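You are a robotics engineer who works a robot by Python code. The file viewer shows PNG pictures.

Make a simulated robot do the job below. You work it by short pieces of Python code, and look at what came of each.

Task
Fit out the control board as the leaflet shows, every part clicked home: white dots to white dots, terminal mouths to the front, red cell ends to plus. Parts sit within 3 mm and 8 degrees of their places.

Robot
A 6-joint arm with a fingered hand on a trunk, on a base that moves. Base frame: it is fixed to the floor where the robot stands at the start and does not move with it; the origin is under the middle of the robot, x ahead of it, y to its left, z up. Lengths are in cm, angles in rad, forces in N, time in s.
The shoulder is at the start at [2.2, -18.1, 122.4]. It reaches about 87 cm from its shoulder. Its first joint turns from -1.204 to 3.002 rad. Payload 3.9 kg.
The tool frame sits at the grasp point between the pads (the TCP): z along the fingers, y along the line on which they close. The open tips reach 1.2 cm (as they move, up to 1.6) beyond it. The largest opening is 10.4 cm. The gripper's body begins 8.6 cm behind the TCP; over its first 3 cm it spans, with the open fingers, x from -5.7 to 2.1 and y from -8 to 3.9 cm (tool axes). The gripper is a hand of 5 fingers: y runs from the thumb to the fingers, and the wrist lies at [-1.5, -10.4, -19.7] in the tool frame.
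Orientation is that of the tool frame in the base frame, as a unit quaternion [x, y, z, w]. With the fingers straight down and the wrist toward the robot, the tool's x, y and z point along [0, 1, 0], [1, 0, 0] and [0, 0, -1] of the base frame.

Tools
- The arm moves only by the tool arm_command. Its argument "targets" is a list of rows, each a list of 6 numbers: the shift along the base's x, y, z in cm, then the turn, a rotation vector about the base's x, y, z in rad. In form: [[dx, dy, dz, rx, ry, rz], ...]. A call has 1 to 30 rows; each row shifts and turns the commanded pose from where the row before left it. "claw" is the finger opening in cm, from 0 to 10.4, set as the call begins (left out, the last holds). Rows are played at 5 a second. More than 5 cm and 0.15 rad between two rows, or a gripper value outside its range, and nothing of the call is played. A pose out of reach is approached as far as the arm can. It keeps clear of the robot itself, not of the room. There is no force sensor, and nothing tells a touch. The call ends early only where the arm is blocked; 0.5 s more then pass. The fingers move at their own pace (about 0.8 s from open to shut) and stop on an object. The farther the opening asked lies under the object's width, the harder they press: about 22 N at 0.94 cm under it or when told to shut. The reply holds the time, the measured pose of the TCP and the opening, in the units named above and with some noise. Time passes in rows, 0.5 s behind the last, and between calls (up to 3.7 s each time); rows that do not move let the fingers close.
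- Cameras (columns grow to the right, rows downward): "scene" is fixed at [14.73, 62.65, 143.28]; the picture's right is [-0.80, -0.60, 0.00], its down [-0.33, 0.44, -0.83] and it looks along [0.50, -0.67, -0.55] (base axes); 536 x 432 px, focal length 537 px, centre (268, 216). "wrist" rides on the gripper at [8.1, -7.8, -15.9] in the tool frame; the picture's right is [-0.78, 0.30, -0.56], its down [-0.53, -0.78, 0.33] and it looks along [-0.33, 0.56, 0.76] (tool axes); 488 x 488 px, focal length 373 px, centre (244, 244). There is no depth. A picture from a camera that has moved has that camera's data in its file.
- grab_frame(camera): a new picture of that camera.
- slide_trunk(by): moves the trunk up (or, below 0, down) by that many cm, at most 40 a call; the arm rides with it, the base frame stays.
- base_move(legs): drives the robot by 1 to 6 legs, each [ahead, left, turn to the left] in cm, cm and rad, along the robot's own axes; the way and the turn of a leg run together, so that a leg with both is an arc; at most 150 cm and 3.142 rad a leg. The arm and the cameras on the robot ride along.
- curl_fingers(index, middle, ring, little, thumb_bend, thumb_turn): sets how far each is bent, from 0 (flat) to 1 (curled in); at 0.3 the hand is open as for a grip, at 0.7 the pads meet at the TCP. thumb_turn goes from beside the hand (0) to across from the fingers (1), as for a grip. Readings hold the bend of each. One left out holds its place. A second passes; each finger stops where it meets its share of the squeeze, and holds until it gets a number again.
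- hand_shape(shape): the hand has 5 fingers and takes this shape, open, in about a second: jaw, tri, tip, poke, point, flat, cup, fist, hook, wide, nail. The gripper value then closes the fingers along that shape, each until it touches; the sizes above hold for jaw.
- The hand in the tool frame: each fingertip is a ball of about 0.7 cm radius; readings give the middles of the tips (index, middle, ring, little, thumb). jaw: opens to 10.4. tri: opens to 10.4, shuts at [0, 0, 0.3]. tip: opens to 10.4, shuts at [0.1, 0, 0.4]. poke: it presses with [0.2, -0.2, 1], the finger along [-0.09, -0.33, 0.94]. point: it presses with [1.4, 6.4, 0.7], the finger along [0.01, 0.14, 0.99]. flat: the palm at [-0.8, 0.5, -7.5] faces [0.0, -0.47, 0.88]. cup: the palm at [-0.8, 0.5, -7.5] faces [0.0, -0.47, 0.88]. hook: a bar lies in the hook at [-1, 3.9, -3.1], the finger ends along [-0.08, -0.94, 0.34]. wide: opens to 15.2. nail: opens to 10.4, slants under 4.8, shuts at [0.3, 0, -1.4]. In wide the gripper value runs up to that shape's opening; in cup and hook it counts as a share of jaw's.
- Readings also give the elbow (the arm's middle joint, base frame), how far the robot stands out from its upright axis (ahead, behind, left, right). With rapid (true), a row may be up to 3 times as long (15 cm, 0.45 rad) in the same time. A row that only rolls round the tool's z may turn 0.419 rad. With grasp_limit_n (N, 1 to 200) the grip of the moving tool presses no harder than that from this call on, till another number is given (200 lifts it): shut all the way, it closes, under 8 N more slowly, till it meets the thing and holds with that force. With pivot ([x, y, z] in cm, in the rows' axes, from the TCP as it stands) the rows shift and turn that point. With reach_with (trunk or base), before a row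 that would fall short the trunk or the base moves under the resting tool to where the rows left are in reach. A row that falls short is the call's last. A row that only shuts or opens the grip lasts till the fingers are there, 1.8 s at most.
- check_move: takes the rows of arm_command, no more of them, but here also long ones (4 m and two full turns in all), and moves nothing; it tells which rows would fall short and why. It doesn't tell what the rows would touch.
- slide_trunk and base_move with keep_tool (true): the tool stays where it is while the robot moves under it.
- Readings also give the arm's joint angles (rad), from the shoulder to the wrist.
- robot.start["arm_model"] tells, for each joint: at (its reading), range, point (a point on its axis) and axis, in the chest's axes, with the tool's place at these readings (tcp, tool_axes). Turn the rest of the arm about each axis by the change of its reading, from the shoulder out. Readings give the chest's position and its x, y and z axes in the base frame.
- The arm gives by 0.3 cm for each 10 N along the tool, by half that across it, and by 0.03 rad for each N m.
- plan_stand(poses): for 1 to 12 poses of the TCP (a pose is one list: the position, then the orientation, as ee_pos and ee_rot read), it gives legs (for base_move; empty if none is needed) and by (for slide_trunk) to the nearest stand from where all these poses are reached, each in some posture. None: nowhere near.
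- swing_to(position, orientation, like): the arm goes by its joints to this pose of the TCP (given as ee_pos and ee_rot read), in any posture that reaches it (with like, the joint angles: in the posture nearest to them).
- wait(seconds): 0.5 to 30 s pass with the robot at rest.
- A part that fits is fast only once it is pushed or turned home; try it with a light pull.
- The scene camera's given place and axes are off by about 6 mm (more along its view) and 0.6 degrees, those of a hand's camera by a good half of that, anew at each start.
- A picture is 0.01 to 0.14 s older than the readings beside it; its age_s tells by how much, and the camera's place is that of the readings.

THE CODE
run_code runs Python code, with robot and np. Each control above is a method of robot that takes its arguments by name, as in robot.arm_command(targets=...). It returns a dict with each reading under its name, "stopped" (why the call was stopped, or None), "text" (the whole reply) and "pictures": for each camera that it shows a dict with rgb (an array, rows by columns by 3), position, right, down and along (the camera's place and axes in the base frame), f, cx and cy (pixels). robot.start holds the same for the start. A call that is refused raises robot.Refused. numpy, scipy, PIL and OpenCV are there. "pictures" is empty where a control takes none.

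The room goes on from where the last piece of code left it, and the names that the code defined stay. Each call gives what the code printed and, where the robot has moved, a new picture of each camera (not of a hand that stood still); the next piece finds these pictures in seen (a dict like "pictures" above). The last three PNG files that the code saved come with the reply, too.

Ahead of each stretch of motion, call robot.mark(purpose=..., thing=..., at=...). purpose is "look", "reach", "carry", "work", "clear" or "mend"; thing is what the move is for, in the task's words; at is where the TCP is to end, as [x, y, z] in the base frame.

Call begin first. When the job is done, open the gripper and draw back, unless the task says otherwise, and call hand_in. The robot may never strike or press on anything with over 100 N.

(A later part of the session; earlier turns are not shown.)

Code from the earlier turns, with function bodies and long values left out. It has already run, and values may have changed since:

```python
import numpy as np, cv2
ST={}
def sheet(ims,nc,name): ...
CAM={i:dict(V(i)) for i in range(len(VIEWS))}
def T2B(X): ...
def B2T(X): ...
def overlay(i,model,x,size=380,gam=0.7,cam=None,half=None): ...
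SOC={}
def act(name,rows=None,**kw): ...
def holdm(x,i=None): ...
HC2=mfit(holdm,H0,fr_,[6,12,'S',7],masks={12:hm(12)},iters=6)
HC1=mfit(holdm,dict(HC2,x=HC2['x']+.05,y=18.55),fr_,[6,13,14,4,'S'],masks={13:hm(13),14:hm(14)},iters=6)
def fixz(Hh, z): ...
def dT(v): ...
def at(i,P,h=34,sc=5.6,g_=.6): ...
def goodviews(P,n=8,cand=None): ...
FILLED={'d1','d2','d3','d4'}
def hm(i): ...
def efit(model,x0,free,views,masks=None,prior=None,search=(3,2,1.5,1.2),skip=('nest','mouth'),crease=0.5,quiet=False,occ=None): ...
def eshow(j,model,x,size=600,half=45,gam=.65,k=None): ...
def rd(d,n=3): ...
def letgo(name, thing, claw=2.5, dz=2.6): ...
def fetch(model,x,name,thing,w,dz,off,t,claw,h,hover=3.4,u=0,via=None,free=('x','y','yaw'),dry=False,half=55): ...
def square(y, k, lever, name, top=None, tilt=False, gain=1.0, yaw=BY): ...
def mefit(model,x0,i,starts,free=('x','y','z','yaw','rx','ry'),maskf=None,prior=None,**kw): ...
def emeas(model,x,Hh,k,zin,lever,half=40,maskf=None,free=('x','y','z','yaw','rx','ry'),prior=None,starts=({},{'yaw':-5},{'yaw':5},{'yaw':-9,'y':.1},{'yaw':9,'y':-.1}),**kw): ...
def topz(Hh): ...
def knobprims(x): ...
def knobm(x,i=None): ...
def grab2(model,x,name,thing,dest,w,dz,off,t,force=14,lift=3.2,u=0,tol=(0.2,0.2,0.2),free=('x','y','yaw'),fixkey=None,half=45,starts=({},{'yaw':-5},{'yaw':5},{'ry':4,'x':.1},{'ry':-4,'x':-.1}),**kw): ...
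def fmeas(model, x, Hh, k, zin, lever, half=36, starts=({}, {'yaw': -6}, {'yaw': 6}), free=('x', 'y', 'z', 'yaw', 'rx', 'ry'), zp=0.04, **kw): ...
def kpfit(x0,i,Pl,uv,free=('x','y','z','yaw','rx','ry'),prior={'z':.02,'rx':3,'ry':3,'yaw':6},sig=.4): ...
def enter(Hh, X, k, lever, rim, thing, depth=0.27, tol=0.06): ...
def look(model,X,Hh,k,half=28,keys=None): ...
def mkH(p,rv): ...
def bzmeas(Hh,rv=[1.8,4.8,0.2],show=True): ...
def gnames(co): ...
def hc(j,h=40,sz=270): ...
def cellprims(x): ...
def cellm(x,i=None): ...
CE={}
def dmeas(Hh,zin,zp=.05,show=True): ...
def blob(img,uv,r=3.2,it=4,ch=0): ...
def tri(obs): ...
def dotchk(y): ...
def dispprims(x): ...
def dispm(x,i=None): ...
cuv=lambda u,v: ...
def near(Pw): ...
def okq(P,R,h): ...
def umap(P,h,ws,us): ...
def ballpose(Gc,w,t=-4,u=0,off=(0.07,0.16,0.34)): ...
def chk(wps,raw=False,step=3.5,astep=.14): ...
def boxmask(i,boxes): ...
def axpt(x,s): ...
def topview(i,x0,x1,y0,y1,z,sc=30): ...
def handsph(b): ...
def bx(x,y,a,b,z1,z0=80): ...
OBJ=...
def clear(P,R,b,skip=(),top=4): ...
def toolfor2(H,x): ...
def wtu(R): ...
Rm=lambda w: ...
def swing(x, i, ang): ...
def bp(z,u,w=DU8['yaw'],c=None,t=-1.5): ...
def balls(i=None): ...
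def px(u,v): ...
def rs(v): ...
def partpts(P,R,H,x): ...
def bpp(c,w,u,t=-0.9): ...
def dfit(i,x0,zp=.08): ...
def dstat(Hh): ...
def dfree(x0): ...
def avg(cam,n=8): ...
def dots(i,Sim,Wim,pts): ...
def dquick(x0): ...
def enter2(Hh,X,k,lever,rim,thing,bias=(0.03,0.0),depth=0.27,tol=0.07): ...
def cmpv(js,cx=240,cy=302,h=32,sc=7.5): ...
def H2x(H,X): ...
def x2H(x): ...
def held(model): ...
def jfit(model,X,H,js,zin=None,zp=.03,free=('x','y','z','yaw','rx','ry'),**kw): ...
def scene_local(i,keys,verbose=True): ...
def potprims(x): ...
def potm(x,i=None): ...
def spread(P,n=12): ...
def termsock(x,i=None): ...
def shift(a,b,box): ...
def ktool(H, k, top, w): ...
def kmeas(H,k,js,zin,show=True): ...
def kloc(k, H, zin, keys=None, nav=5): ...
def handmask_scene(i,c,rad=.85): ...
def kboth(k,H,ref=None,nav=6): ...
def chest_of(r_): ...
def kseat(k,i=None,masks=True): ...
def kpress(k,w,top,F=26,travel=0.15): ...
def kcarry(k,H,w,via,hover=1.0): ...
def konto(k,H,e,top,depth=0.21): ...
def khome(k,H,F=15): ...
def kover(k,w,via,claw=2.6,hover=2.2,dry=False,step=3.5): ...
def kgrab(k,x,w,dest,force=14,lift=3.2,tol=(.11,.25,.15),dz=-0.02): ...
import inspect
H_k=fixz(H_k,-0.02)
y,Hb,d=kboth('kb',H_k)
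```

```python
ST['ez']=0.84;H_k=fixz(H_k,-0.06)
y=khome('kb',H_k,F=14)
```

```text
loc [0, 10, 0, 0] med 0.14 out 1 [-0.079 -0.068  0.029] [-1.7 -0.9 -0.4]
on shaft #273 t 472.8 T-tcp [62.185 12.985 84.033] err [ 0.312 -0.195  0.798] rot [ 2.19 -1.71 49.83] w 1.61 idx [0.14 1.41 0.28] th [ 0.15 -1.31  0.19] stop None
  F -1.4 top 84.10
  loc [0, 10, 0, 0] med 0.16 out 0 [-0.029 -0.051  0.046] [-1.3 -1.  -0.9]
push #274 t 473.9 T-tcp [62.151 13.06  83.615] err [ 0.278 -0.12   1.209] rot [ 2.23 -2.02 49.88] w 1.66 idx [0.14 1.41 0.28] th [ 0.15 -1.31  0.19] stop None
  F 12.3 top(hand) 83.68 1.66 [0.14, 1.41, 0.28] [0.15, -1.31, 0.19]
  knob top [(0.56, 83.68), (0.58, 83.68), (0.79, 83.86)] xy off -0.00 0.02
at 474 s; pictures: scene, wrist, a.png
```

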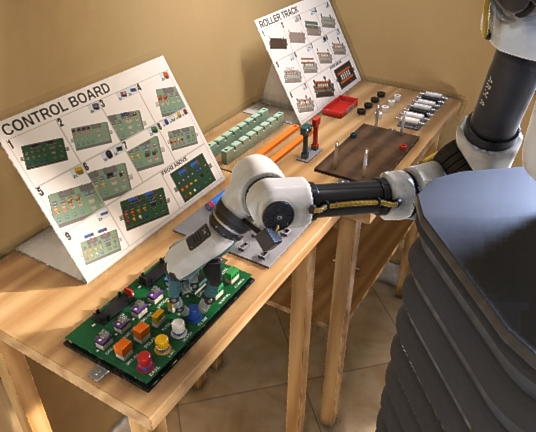

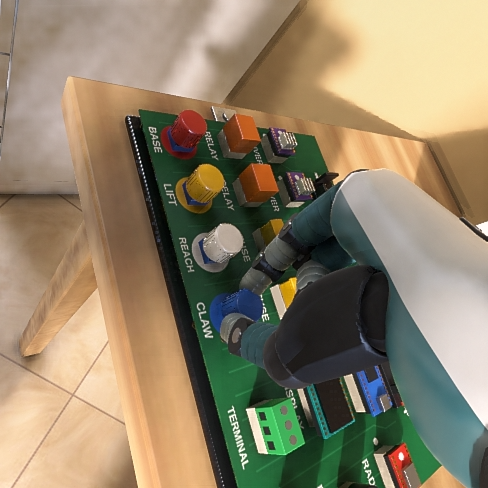

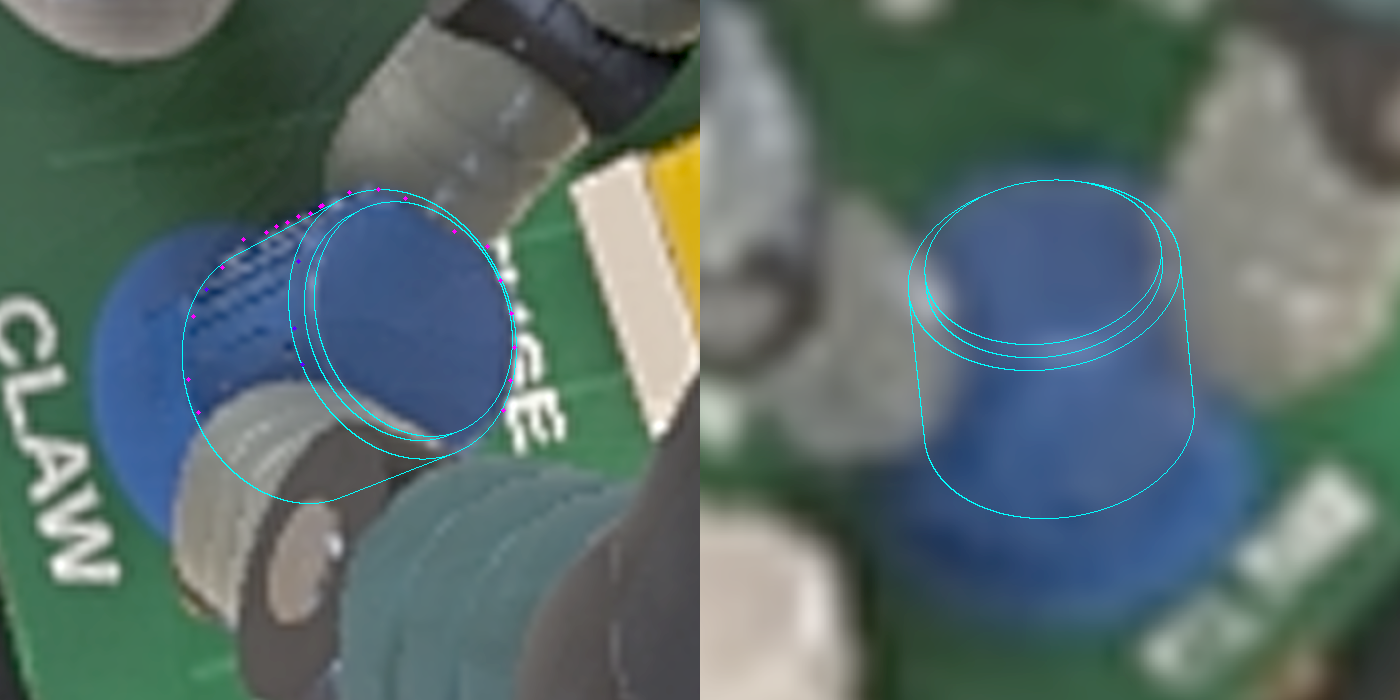

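```python
robot.mark(purpose='clear',thing='blue knob',at=(ST['p']+[0,0,3.0]).tolist())
robot.arm_command(targets=[[0,0,.3,0,0,0]]);ST['cp']=ST['cp']+[0,0,.3]
r=act('off kb',[[0,0,.05,0,0,0],[0,0,.45,0,0,0],[0,0,1.0,0,0,0],[0,0,1.3,0,0,0]],claw=2.3)
FILLED.add('kb');OBJ['kb']=bx(SOC['kb']['x'],SOC['kb']['y'],.9,.9,83.8)
for k in('kr','ky','kw','kb'):kseat(k)
```

```text
loc [0, 13, 0, 0] med 0.13 out 0 [-0.065 -0.095 -0.041] [-1.5  0.6 -0.2]
off kb #275 t 476.2 T-tcp [62.119 13.048 86.198] err [ 0.246 -0.132  0.693] rot [ 2.15 -1.73 49.82] w 2.51 idx [-0.03  1.71  0.51] th [ 0.07 -1.88  0.24] stop None
  knob top [(0.57, 83.75), (0.58, 83.75), (0.58, 83.76)] xy off 0.01 -0.01
  knob top [(0.45, 83.79), (0.46, 83.79), (0.46, 83.79)] xy off -0.00 -0.00
  knob top [(0.34, 83.76), (0.34, 83.76), (0.35, 83.76)] xy off -0.00 -0.00
  knob top [(0.54, 83.76), (0.54, 83.75), (0.55, 83.76)] xy off -0.00 0.01
at 476 s; pictures: scene, wrist, a.png
```

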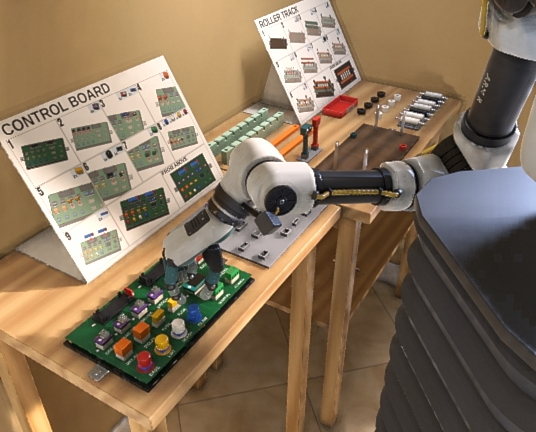

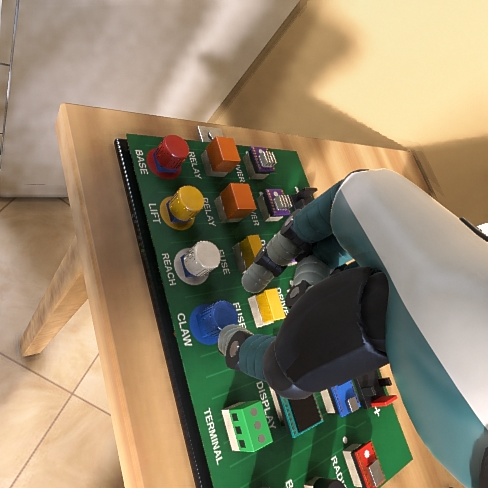

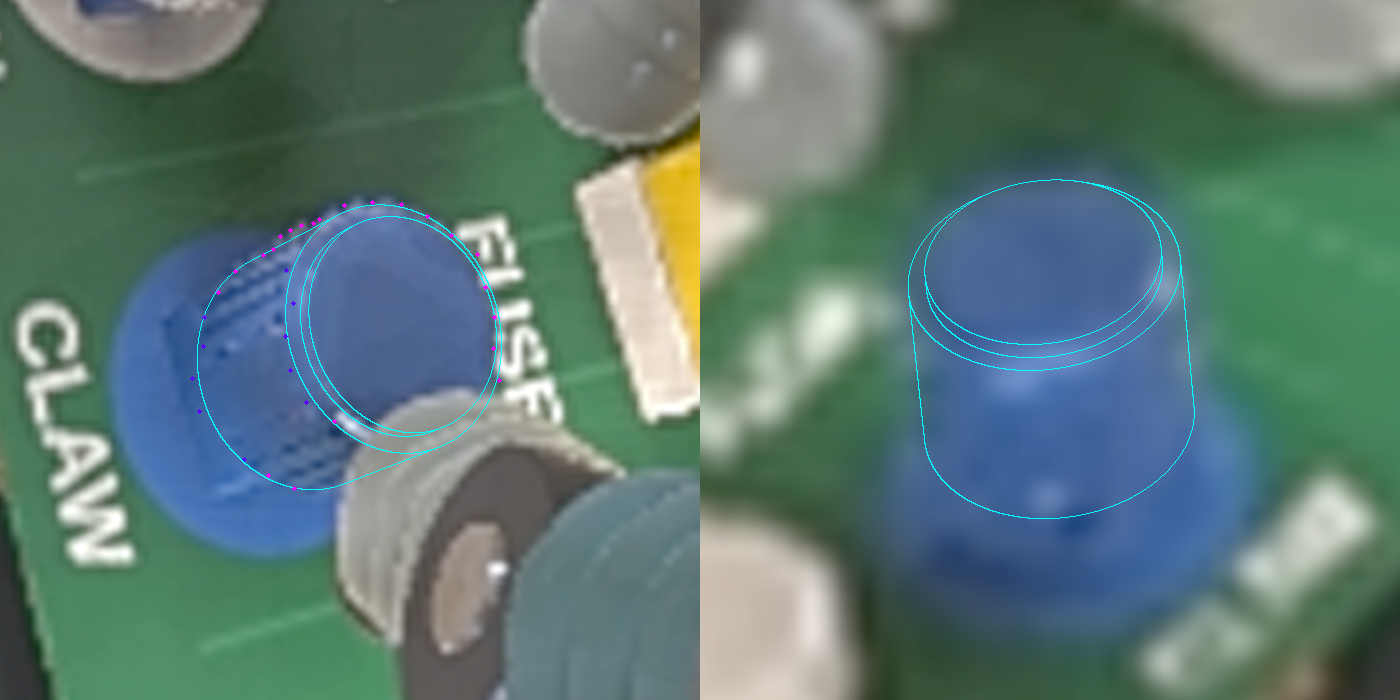

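```python
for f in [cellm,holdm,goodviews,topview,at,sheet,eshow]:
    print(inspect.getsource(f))
print({k:rd(v) for k,v in CE.items()})
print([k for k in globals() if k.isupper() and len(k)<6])
```

```text
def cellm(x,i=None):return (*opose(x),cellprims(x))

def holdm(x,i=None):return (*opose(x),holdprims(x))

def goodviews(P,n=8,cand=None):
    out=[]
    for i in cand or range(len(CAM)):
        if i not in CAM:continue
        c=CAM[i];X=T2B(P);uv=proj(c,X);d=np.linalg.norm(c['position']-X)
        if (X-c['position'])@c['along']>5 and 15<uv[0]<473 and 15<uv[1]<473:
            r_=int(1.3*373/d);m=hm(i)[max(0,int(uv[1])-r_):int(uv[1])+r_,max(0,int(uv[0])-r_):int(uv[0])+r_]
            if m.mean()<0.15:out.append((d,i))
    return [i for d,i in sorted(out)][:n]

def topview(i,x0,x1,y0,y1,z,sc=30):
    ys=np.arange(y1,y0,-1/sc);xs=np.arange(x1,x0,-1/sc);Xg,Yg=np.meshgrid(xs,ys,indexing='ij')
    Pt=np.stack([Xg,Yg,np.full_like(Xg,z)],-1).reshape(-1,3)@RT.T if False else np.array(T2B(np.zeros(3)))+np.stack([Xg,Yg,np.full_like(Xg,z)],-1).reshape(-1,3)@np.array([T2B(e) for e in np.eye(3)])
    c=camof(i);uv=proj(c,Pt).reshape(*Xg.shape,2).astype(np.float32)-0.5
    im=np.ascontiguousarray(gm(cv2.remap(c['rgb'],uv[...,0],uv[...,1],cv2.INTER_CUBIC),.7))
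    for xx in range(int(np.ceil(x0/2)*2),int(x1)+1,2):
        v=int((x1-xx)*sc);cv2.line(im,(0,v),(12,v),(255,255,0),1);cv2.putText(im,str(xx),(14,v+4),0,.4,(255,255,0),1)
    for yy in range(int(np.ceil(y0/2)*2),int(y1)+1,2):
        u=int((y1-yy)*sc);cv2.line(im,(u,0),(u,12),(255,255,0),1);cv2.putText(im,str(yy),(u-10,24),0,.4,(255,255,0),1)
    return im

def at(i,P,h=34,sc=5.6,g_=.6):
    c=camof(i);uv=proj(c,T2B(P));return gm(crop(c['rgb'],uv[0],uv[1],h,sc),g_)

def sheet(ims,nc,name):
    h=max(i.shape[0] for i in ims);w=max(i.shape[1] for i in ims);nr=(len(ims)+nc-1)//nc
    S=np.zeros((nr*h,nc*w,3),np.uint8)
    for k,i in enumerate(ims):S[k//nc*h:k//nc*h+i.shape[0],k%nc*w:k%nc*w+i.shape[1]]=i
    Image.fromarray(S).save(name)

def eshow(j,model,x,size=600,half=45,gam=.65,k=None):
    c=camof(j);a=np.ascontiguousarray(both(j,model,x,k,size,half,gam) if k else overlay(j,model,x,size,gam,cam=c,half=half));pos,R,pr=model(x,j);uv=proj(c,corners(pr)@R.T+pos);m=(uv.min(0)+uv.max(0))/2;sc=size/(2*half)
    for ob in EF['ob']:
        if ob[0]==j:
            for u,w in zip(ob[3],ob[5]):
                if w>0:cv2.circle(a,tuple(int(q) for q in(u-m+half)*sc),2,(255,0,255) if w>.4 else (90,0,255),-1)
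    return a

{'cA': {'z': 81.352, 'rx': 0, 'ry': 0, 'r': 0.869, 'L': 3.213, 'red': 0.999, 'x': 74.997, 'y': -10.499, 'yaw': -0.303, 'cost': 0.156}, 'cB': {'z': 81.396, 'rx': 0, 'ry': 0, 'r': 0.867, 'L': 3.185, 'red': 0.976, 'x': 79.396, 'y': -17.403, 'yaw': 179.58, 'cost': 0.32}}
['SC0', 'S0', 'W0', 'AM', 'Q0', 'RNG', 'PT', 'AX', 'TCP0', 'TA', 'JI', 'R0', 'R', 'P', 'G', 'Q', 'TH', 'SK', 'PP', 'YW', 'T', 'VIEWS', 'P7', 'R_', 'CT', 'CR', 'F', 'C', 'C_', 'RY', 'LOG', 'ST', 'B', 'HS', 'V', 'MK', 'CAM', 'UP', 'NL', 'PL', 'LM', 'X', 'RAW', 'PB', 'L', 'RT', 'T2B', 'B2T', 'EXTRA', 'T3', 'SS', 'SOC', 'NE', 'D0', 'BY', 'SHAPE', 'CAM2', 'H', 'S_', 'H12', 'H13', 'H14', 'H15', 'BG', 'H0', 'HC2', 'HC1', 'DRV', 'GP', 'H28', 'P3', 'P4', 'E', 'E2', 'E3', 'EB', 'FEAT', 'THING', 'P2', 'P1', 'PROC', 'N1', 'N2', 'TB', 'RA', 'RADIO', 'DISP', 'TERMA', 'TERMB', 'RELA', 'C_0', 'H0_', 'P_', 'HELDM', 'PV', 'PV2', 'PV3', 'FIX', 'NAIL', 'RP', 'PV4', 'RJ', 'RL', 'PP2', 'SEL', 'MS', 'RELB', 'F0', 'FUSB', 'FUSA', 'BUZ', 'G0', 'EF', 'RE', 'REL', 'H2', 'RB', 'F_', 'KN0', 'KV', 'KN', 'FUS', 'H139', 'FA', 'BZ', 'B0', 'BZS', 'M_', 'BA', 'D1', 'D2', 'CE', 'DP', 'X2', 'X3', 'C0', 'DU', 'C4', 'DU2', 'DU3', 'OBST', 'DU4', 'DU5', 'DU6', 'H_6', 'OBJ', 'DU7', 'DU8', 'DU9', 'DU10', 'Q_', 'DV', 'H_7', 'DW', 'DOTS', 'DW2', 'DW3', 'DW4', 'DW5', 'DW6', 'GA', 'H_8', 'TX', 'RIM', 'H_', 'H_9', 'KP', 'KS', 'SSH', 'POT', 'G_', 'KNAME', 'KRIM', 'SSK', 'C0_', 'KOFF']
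at 476 s; pictures: none, as the robot has not moved
```

```python
print(rd(HC1),rd(HC2))
for nm,P_c in(('a.png',(74.5,7.9,82.3)),('b.png',(74.6,18.5,82.3))):
    gv=goodviews(P_c,n=200);
    info=[(i,round(float(np.linalg.norm(CAM[i]['position']-T2B(P_c))),1),np.round(B2T(CAM[i]['position'])-P_c,0).tolist()) for i in gv]
    # pick diverse
    pick=[]
    for i,d,v in info:
        if all(np.linalg.norm(np.array(v)-np.array(w))>4.5 for _,_,w in pick):pick.append((i,d,v))
    print(pick[:9])
    ims=[]
    for i,d,v in pick[:9]:
        h=int(5.2*373/d);a=np.ascontiguousarray(at(i,P_c,h,260/h,.45));cv2.putText(a,str(i),(5,20),0,.7,(255,255,0),2);ims.append(a)
    sheet(ims,3,nm)
```

```text
{'x': 74.578, 'y': 18.555, 'z': 81.59, 'yaw': -0.25, 'a': 1.629, 'b': 3.815, 't': 0.444, 'e0': 3.496, 'e1': 3.777, 'ea': 0.85, 'eh': 1.661, 'c0': 0.524, 'c1': 1.216, 'cy': 2.483, 'cw': 0.538, 'ch': 1.895, 'rms': 9.795} {'x': 74.47, 'y': 8.005, 'z': 81.59, 'yaw': -0.25, 'a': 1.577, 'b': 3.731, 't': 0.486, 'e0': 3.306, 'e1': 3.617, 'ea': 0.792, 'eh': 1.621, 'c0': 0.752, 'c1': 1.455, 'cy': 2.357, 'cw': 0.434, 'ch': 1.917, 'rms': 9.899}
[(76, 18.9, [3.0, 8.0, 17.0]), (193, 20.3, [2.0, 13.0, 16.0]), (66, 21.1, [-2.0, 7.0, 20.0]), (145, 21.4, [-9.0, 3.0, 19.0]), (108, 21.8, [-13.0, 2.0, 17.0]), (105, 22.8, [-13.0, -3.0, 18.0]), (186, 23.8, [-1.0, 15.0, 19.0]), (171, 24.0, [-18.0, 2.0, 16.0]), (216, 24.5, [-18.0, -7.0, 15.0])]
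[(193, 15.8, [2.0, 2.0, 16.0]), (186, 19.1, [-1.0, 4.0, 19.0]), (18, 21.0, [-13.0, 3.0, 16.0]), (145, 22.4, [-9.0, -7.0, 19.0]), (154, 23.6, [-17.0, 5.0, 15.0]), (184, 23.8, [-17.0, -3.0, 16.0]), (171, 25.5, [-18.0, -8.0, 16.0]), (156, 25.6, [-13.0, -12.0, 19.0]), (139, 26.3, [-17.0, 8.0, 19.0])]
at 476 s; pictures: a.png, b.png
```

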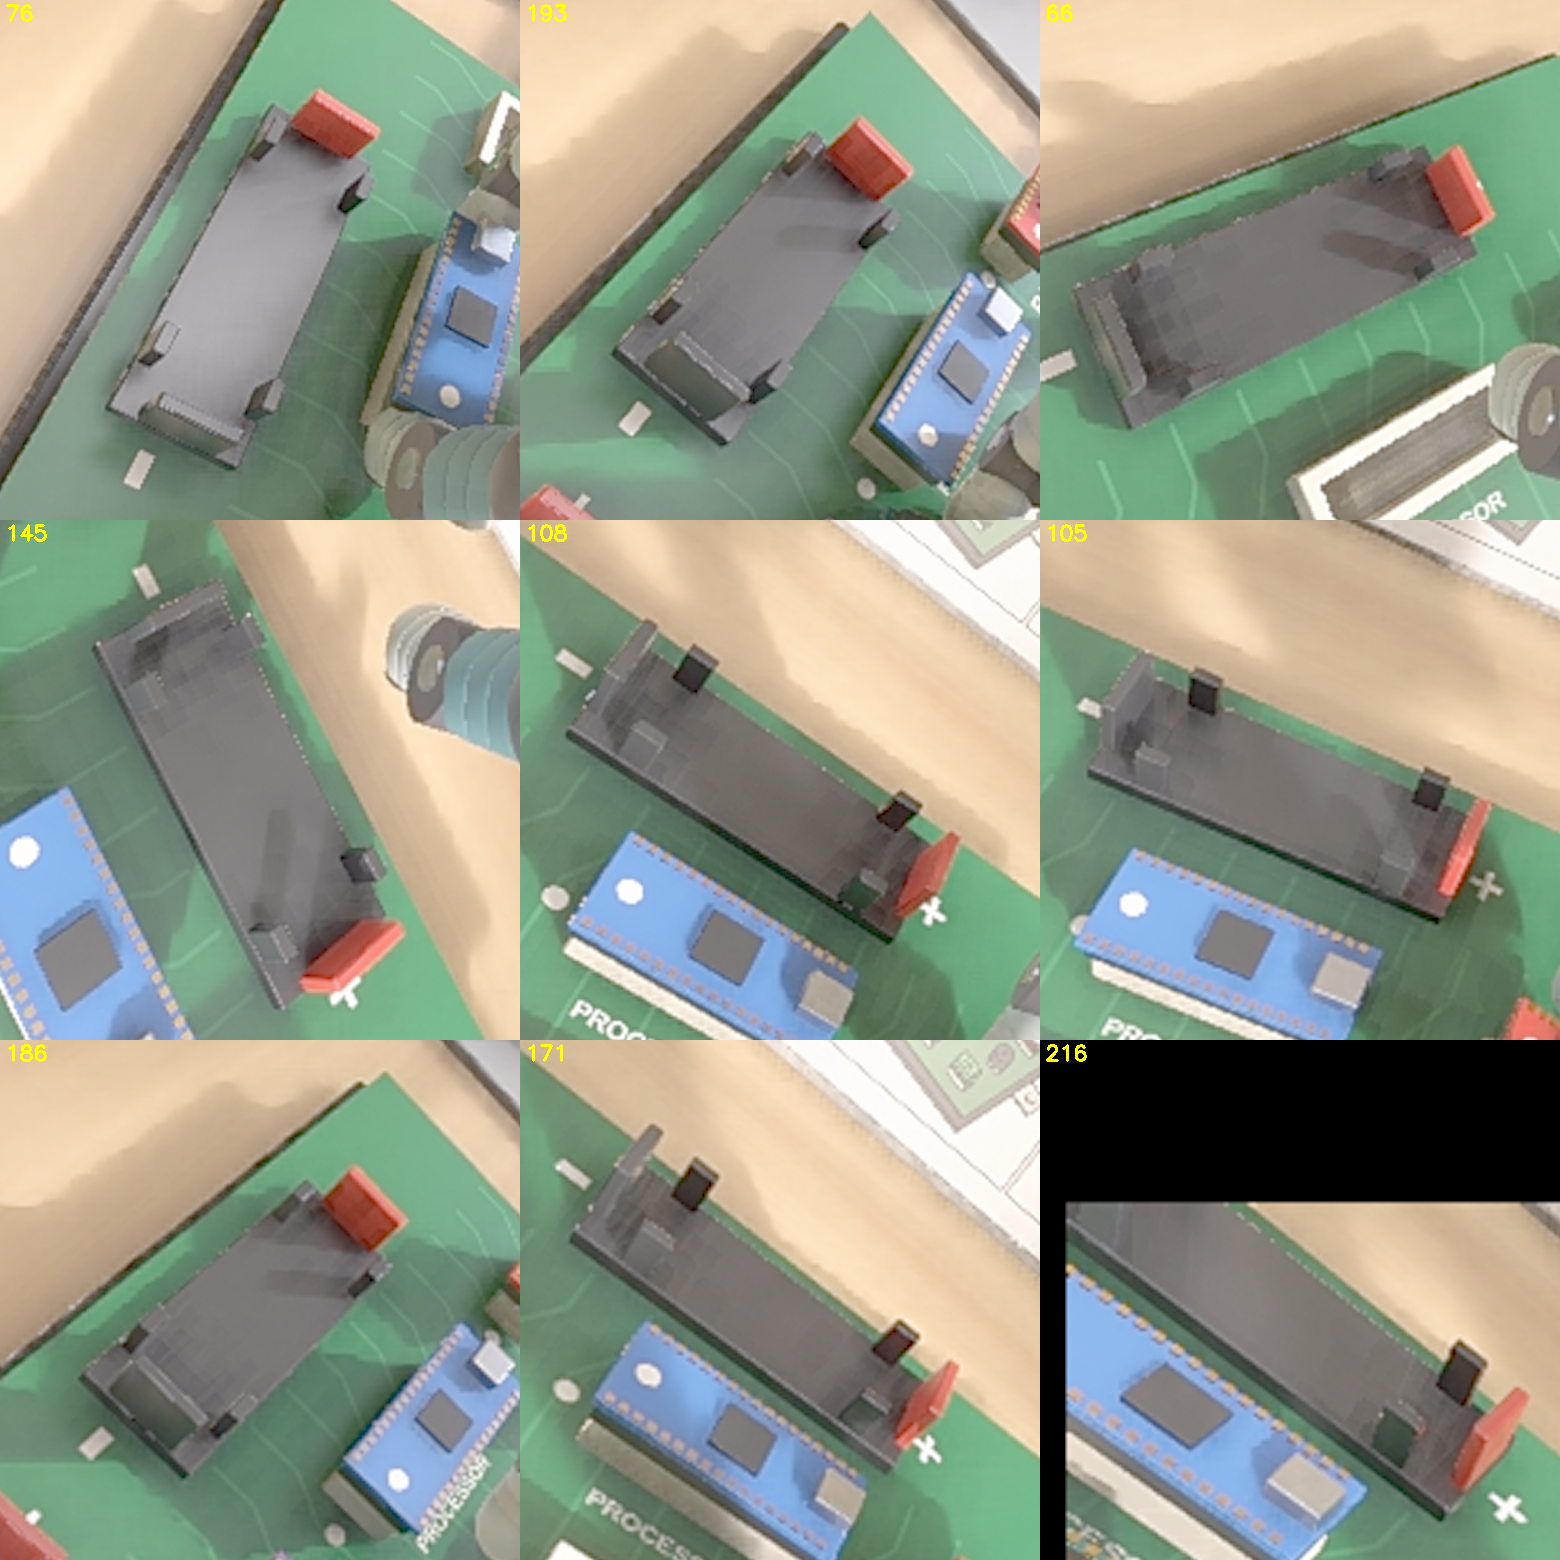

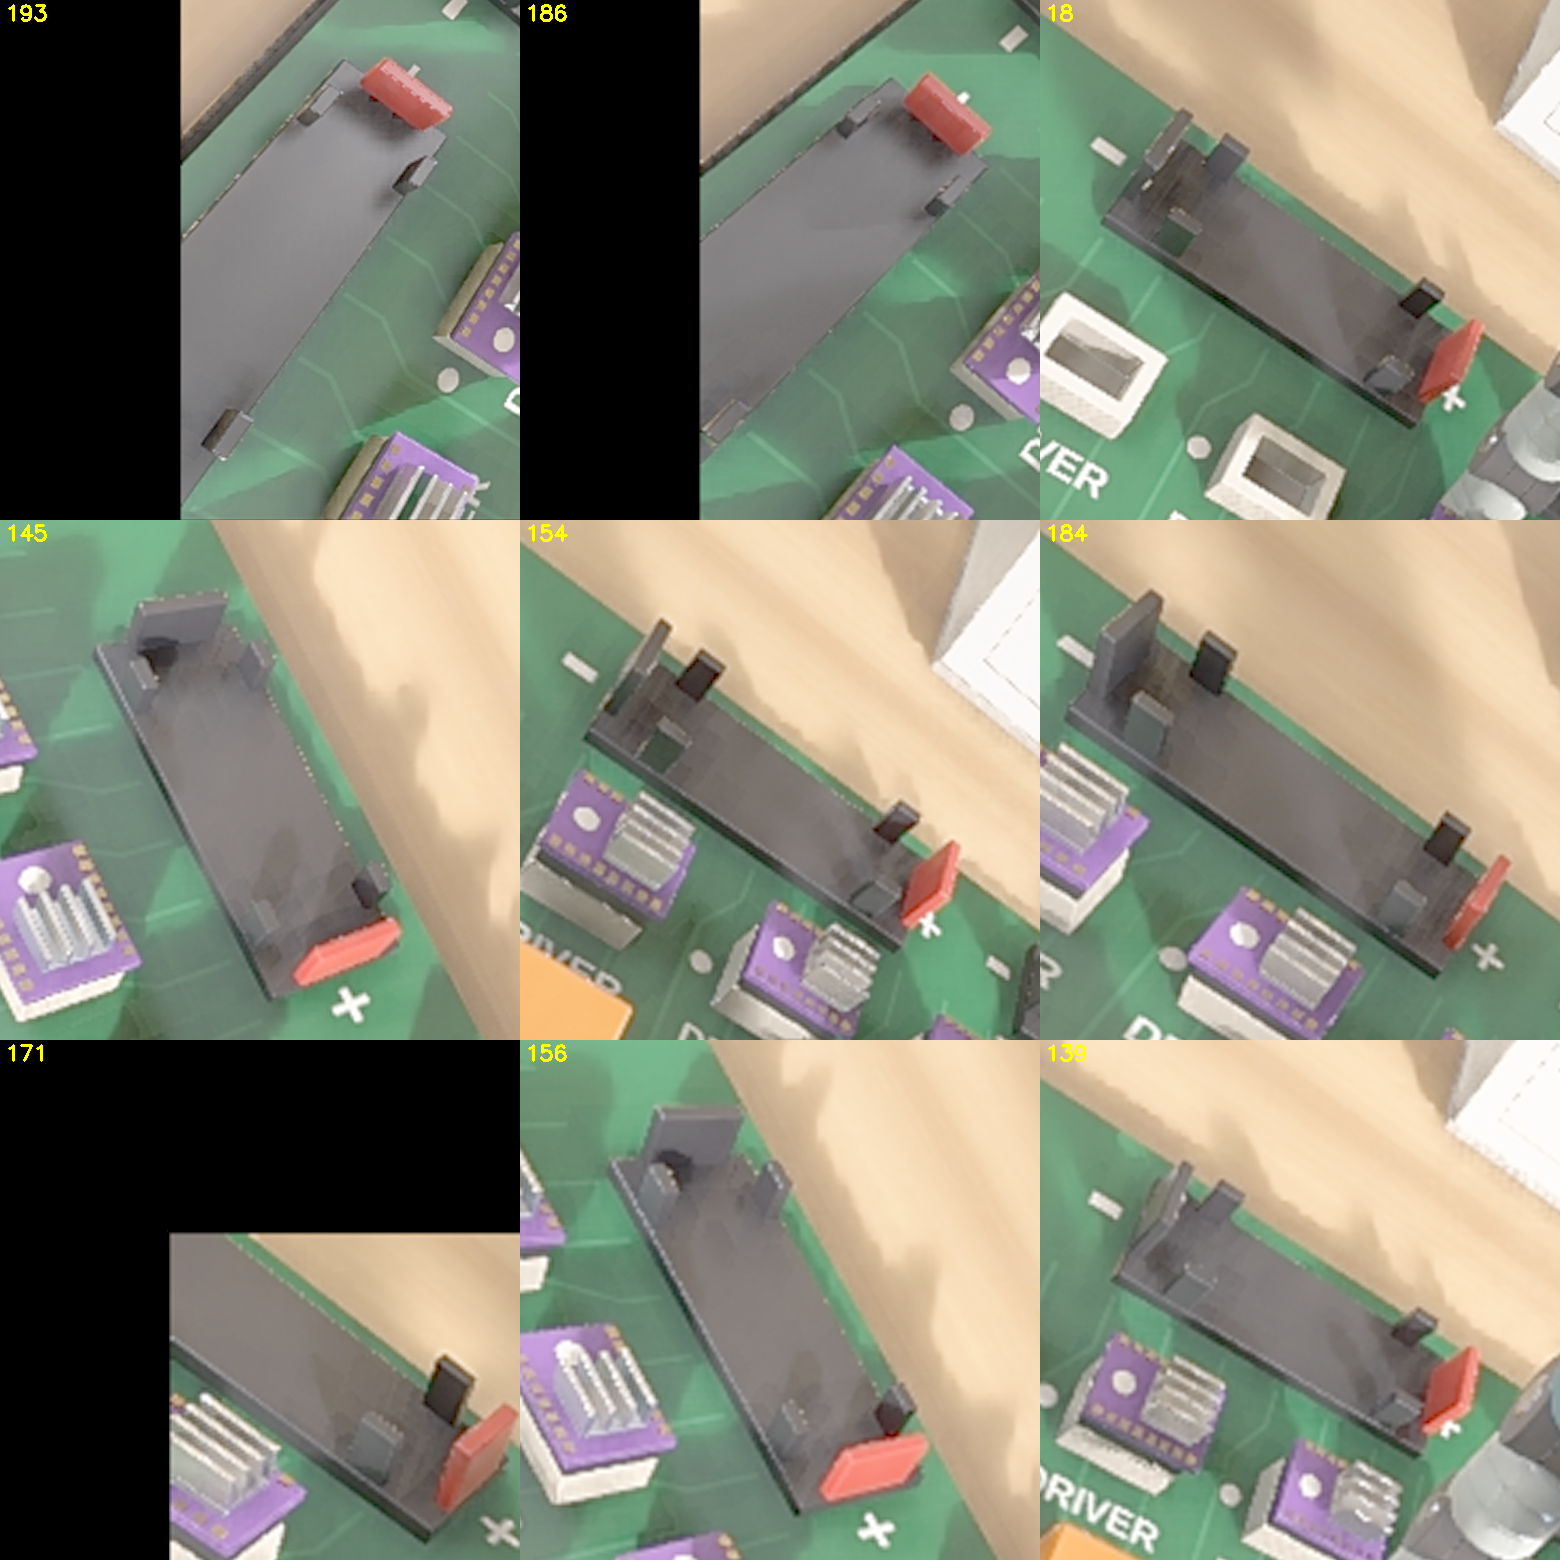

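```python
x0=dict(x=74.5,y=7.95,z=81.56,yaw=-0.25,a=1.3,b=3.7,t=0.3,e0=3.4,e1=3.65,ea=0.9,eh=1.75,c0=1.0,c1=1.28,cy=2.5,cw=0.32,ch=1.4)
V2=[76,193,66,145,108,105,186,171]
ims=[]
for i in V2:
    d=np.linalg.norm(CAM[i]['position']-T2B([74.5,7.9,82.3]));ims.append(overlay(i,holdm,x0,520,.45,cam=CAM[i],half=int(5.0*373/d)))
sheet(ims,3,'a.png')
```

```text
at 476 s; pictures: a.png
```

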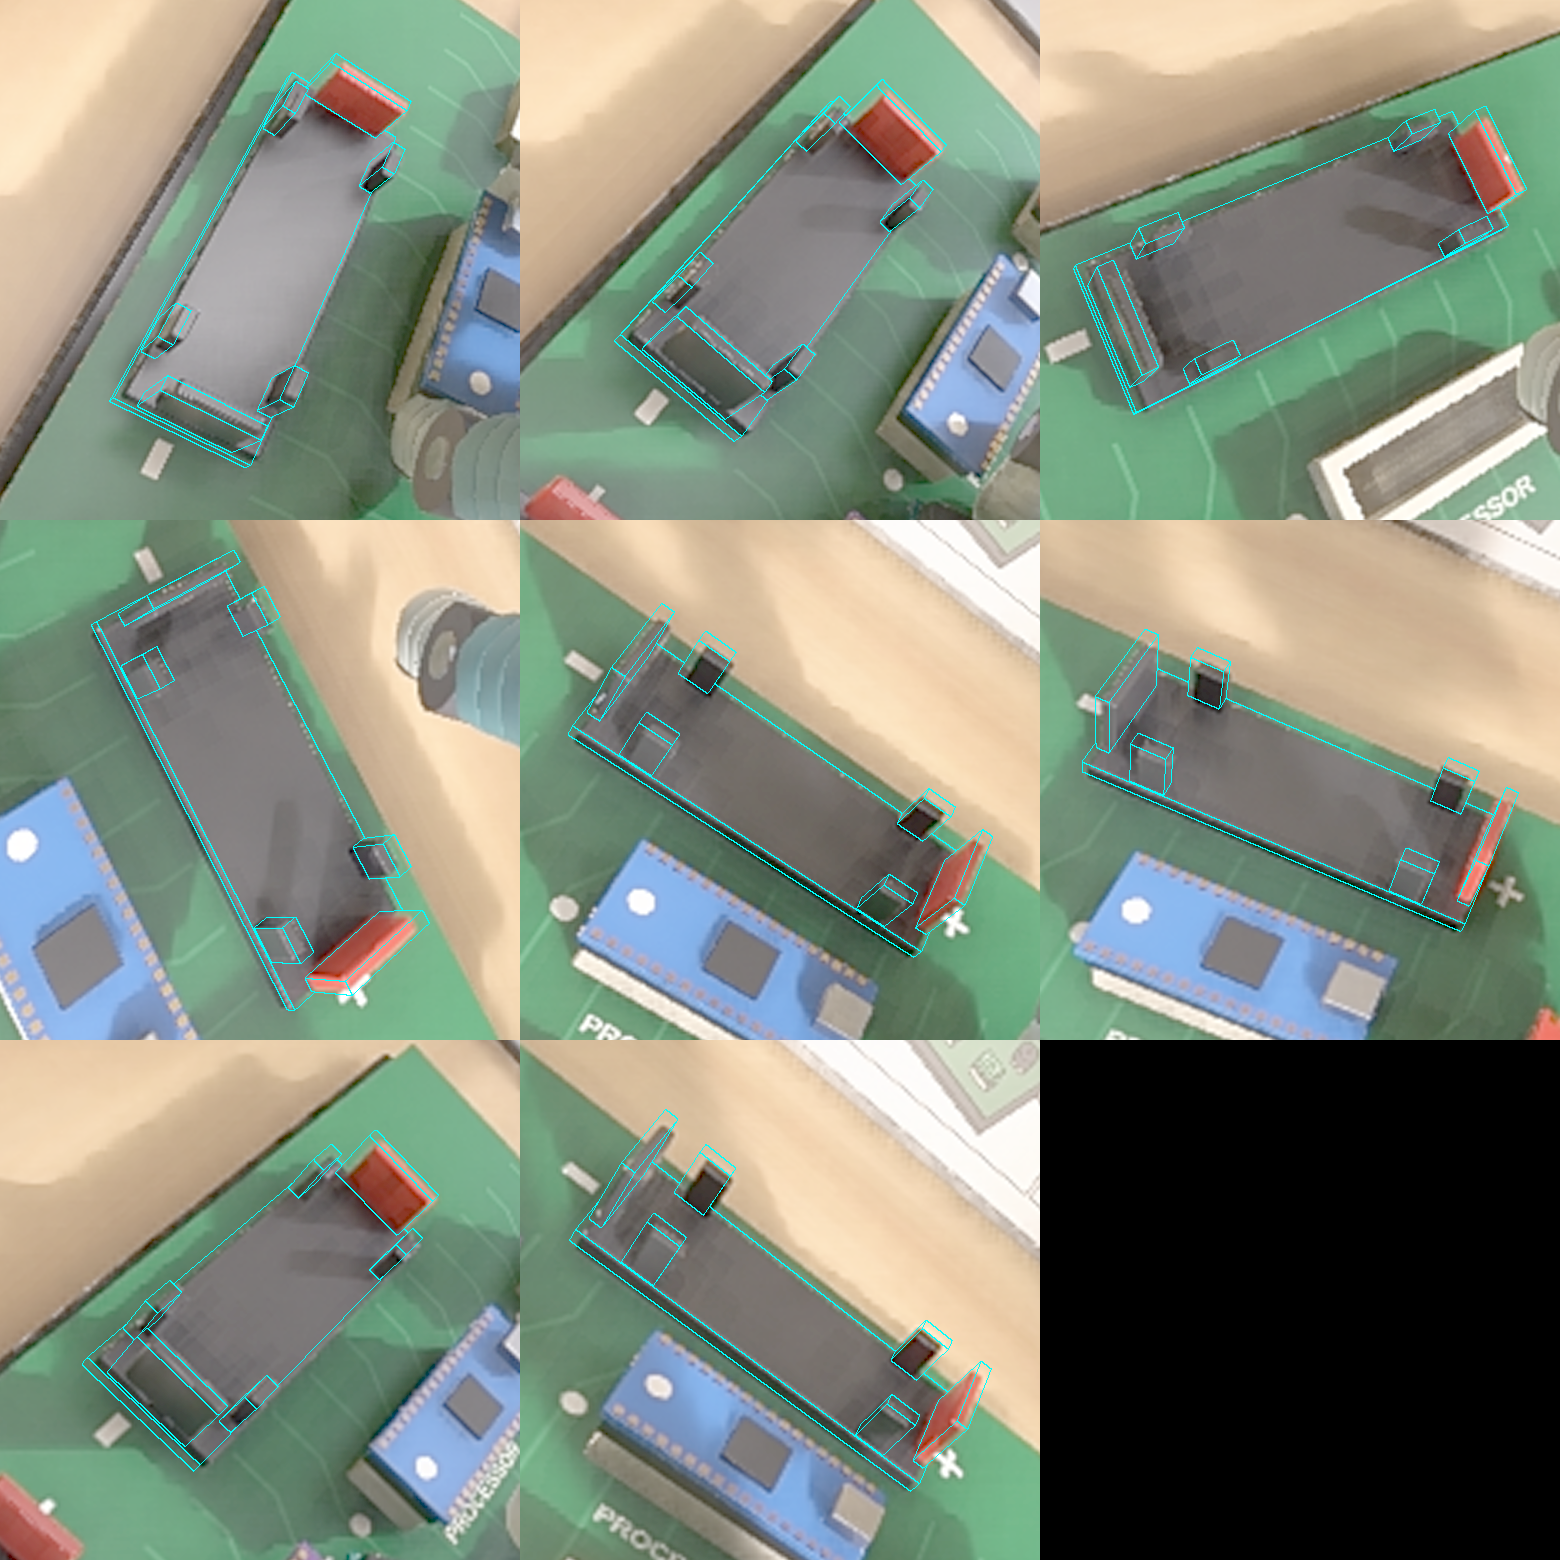

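```python
x0=dict(x=74.45,y=7.95,z=81.56,yaw=-0.25,a=1.26,b=3.66,t=0.3,e0=3.35,e1=3.6,ea=0.88,eh=1.55,c0=0.97,c1=1.24,cy=2.5,cw=0.3,ch=1.18)
fr=['x','y','yaw','a','b','t','e0','e1','ea','eh','c0','c1','cy','cw','ch']
HD={}
HD['c2']=efit(holdm,x0,fr,V2,masks={i:hm(i) for i in V2},prior={q:.15 for q in fr if q!='yaw'},search=(2.5,2,1.5,1.2,1.0))
ims=[]
for i in V2:
    d=np.linalg.norm(CAM[i]['position']-T2B([74.5,7.9,82.3]));ims.append(overlay(i,holdm,HD['c2'],520,.45,cam=CAM[i],half=int(4.6*373/d)))
sheet(ims,3,'a.png')
V1=[193,186,18,145,154,184,156,139]
HD['c1']=efit(holdm,dict(HD['c2'],x=74.5,y=18.5),fr,V1,masks={i:hm(i) for i in V1},prior={q:.15 for q in fr if q!='yaw'},search=(2.5,2,1.5,1.2,1.0))
ims=[]
for i in V1:
    d=np.linalg.norm(CAM[i]['position']-T2B([74.5,18.5,82.3]));ims.append(overlay(i,holdm,HD['c1'],520,.45,cam=CAM[i],half=int(4.6*373/d)))
sheet(ims,3,'b.png')
```

```text
E: x=74.405(0.00) y=7.914(0.00) yaw=-0.328(0.03) a=1.286(0.00) b=3.586(0.00) t=0.331(0.00) e0=3.301(0.00) e1=3.597(0.00) ea=0.766(0.00) eh=1.665(0.01) c0=0.969(0.00) c1=1.234(0.00) cy=2.402(0.00) cw=0.277(0.00) ch=1.265(0.01) cost 0.25 n 3712
  E: x=74.471(0.00) y=18.448(0.00) yaw=-0.392(0.03) a=1.287(0.00) b=3.717(0.00) t=0.330(0.00) e0=3.446(0.00) e1=3.446(0.00) ea=0.782(0.01) eh=1.687(0.01) c0=0.975(0.00) c1=1.280(0.00) cy=2.395(0.00) cw=0.409(0.00) ch=1.218(0.01) cost 0.27 n 3437
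at 476 s; pictures: a.png, b.png
```

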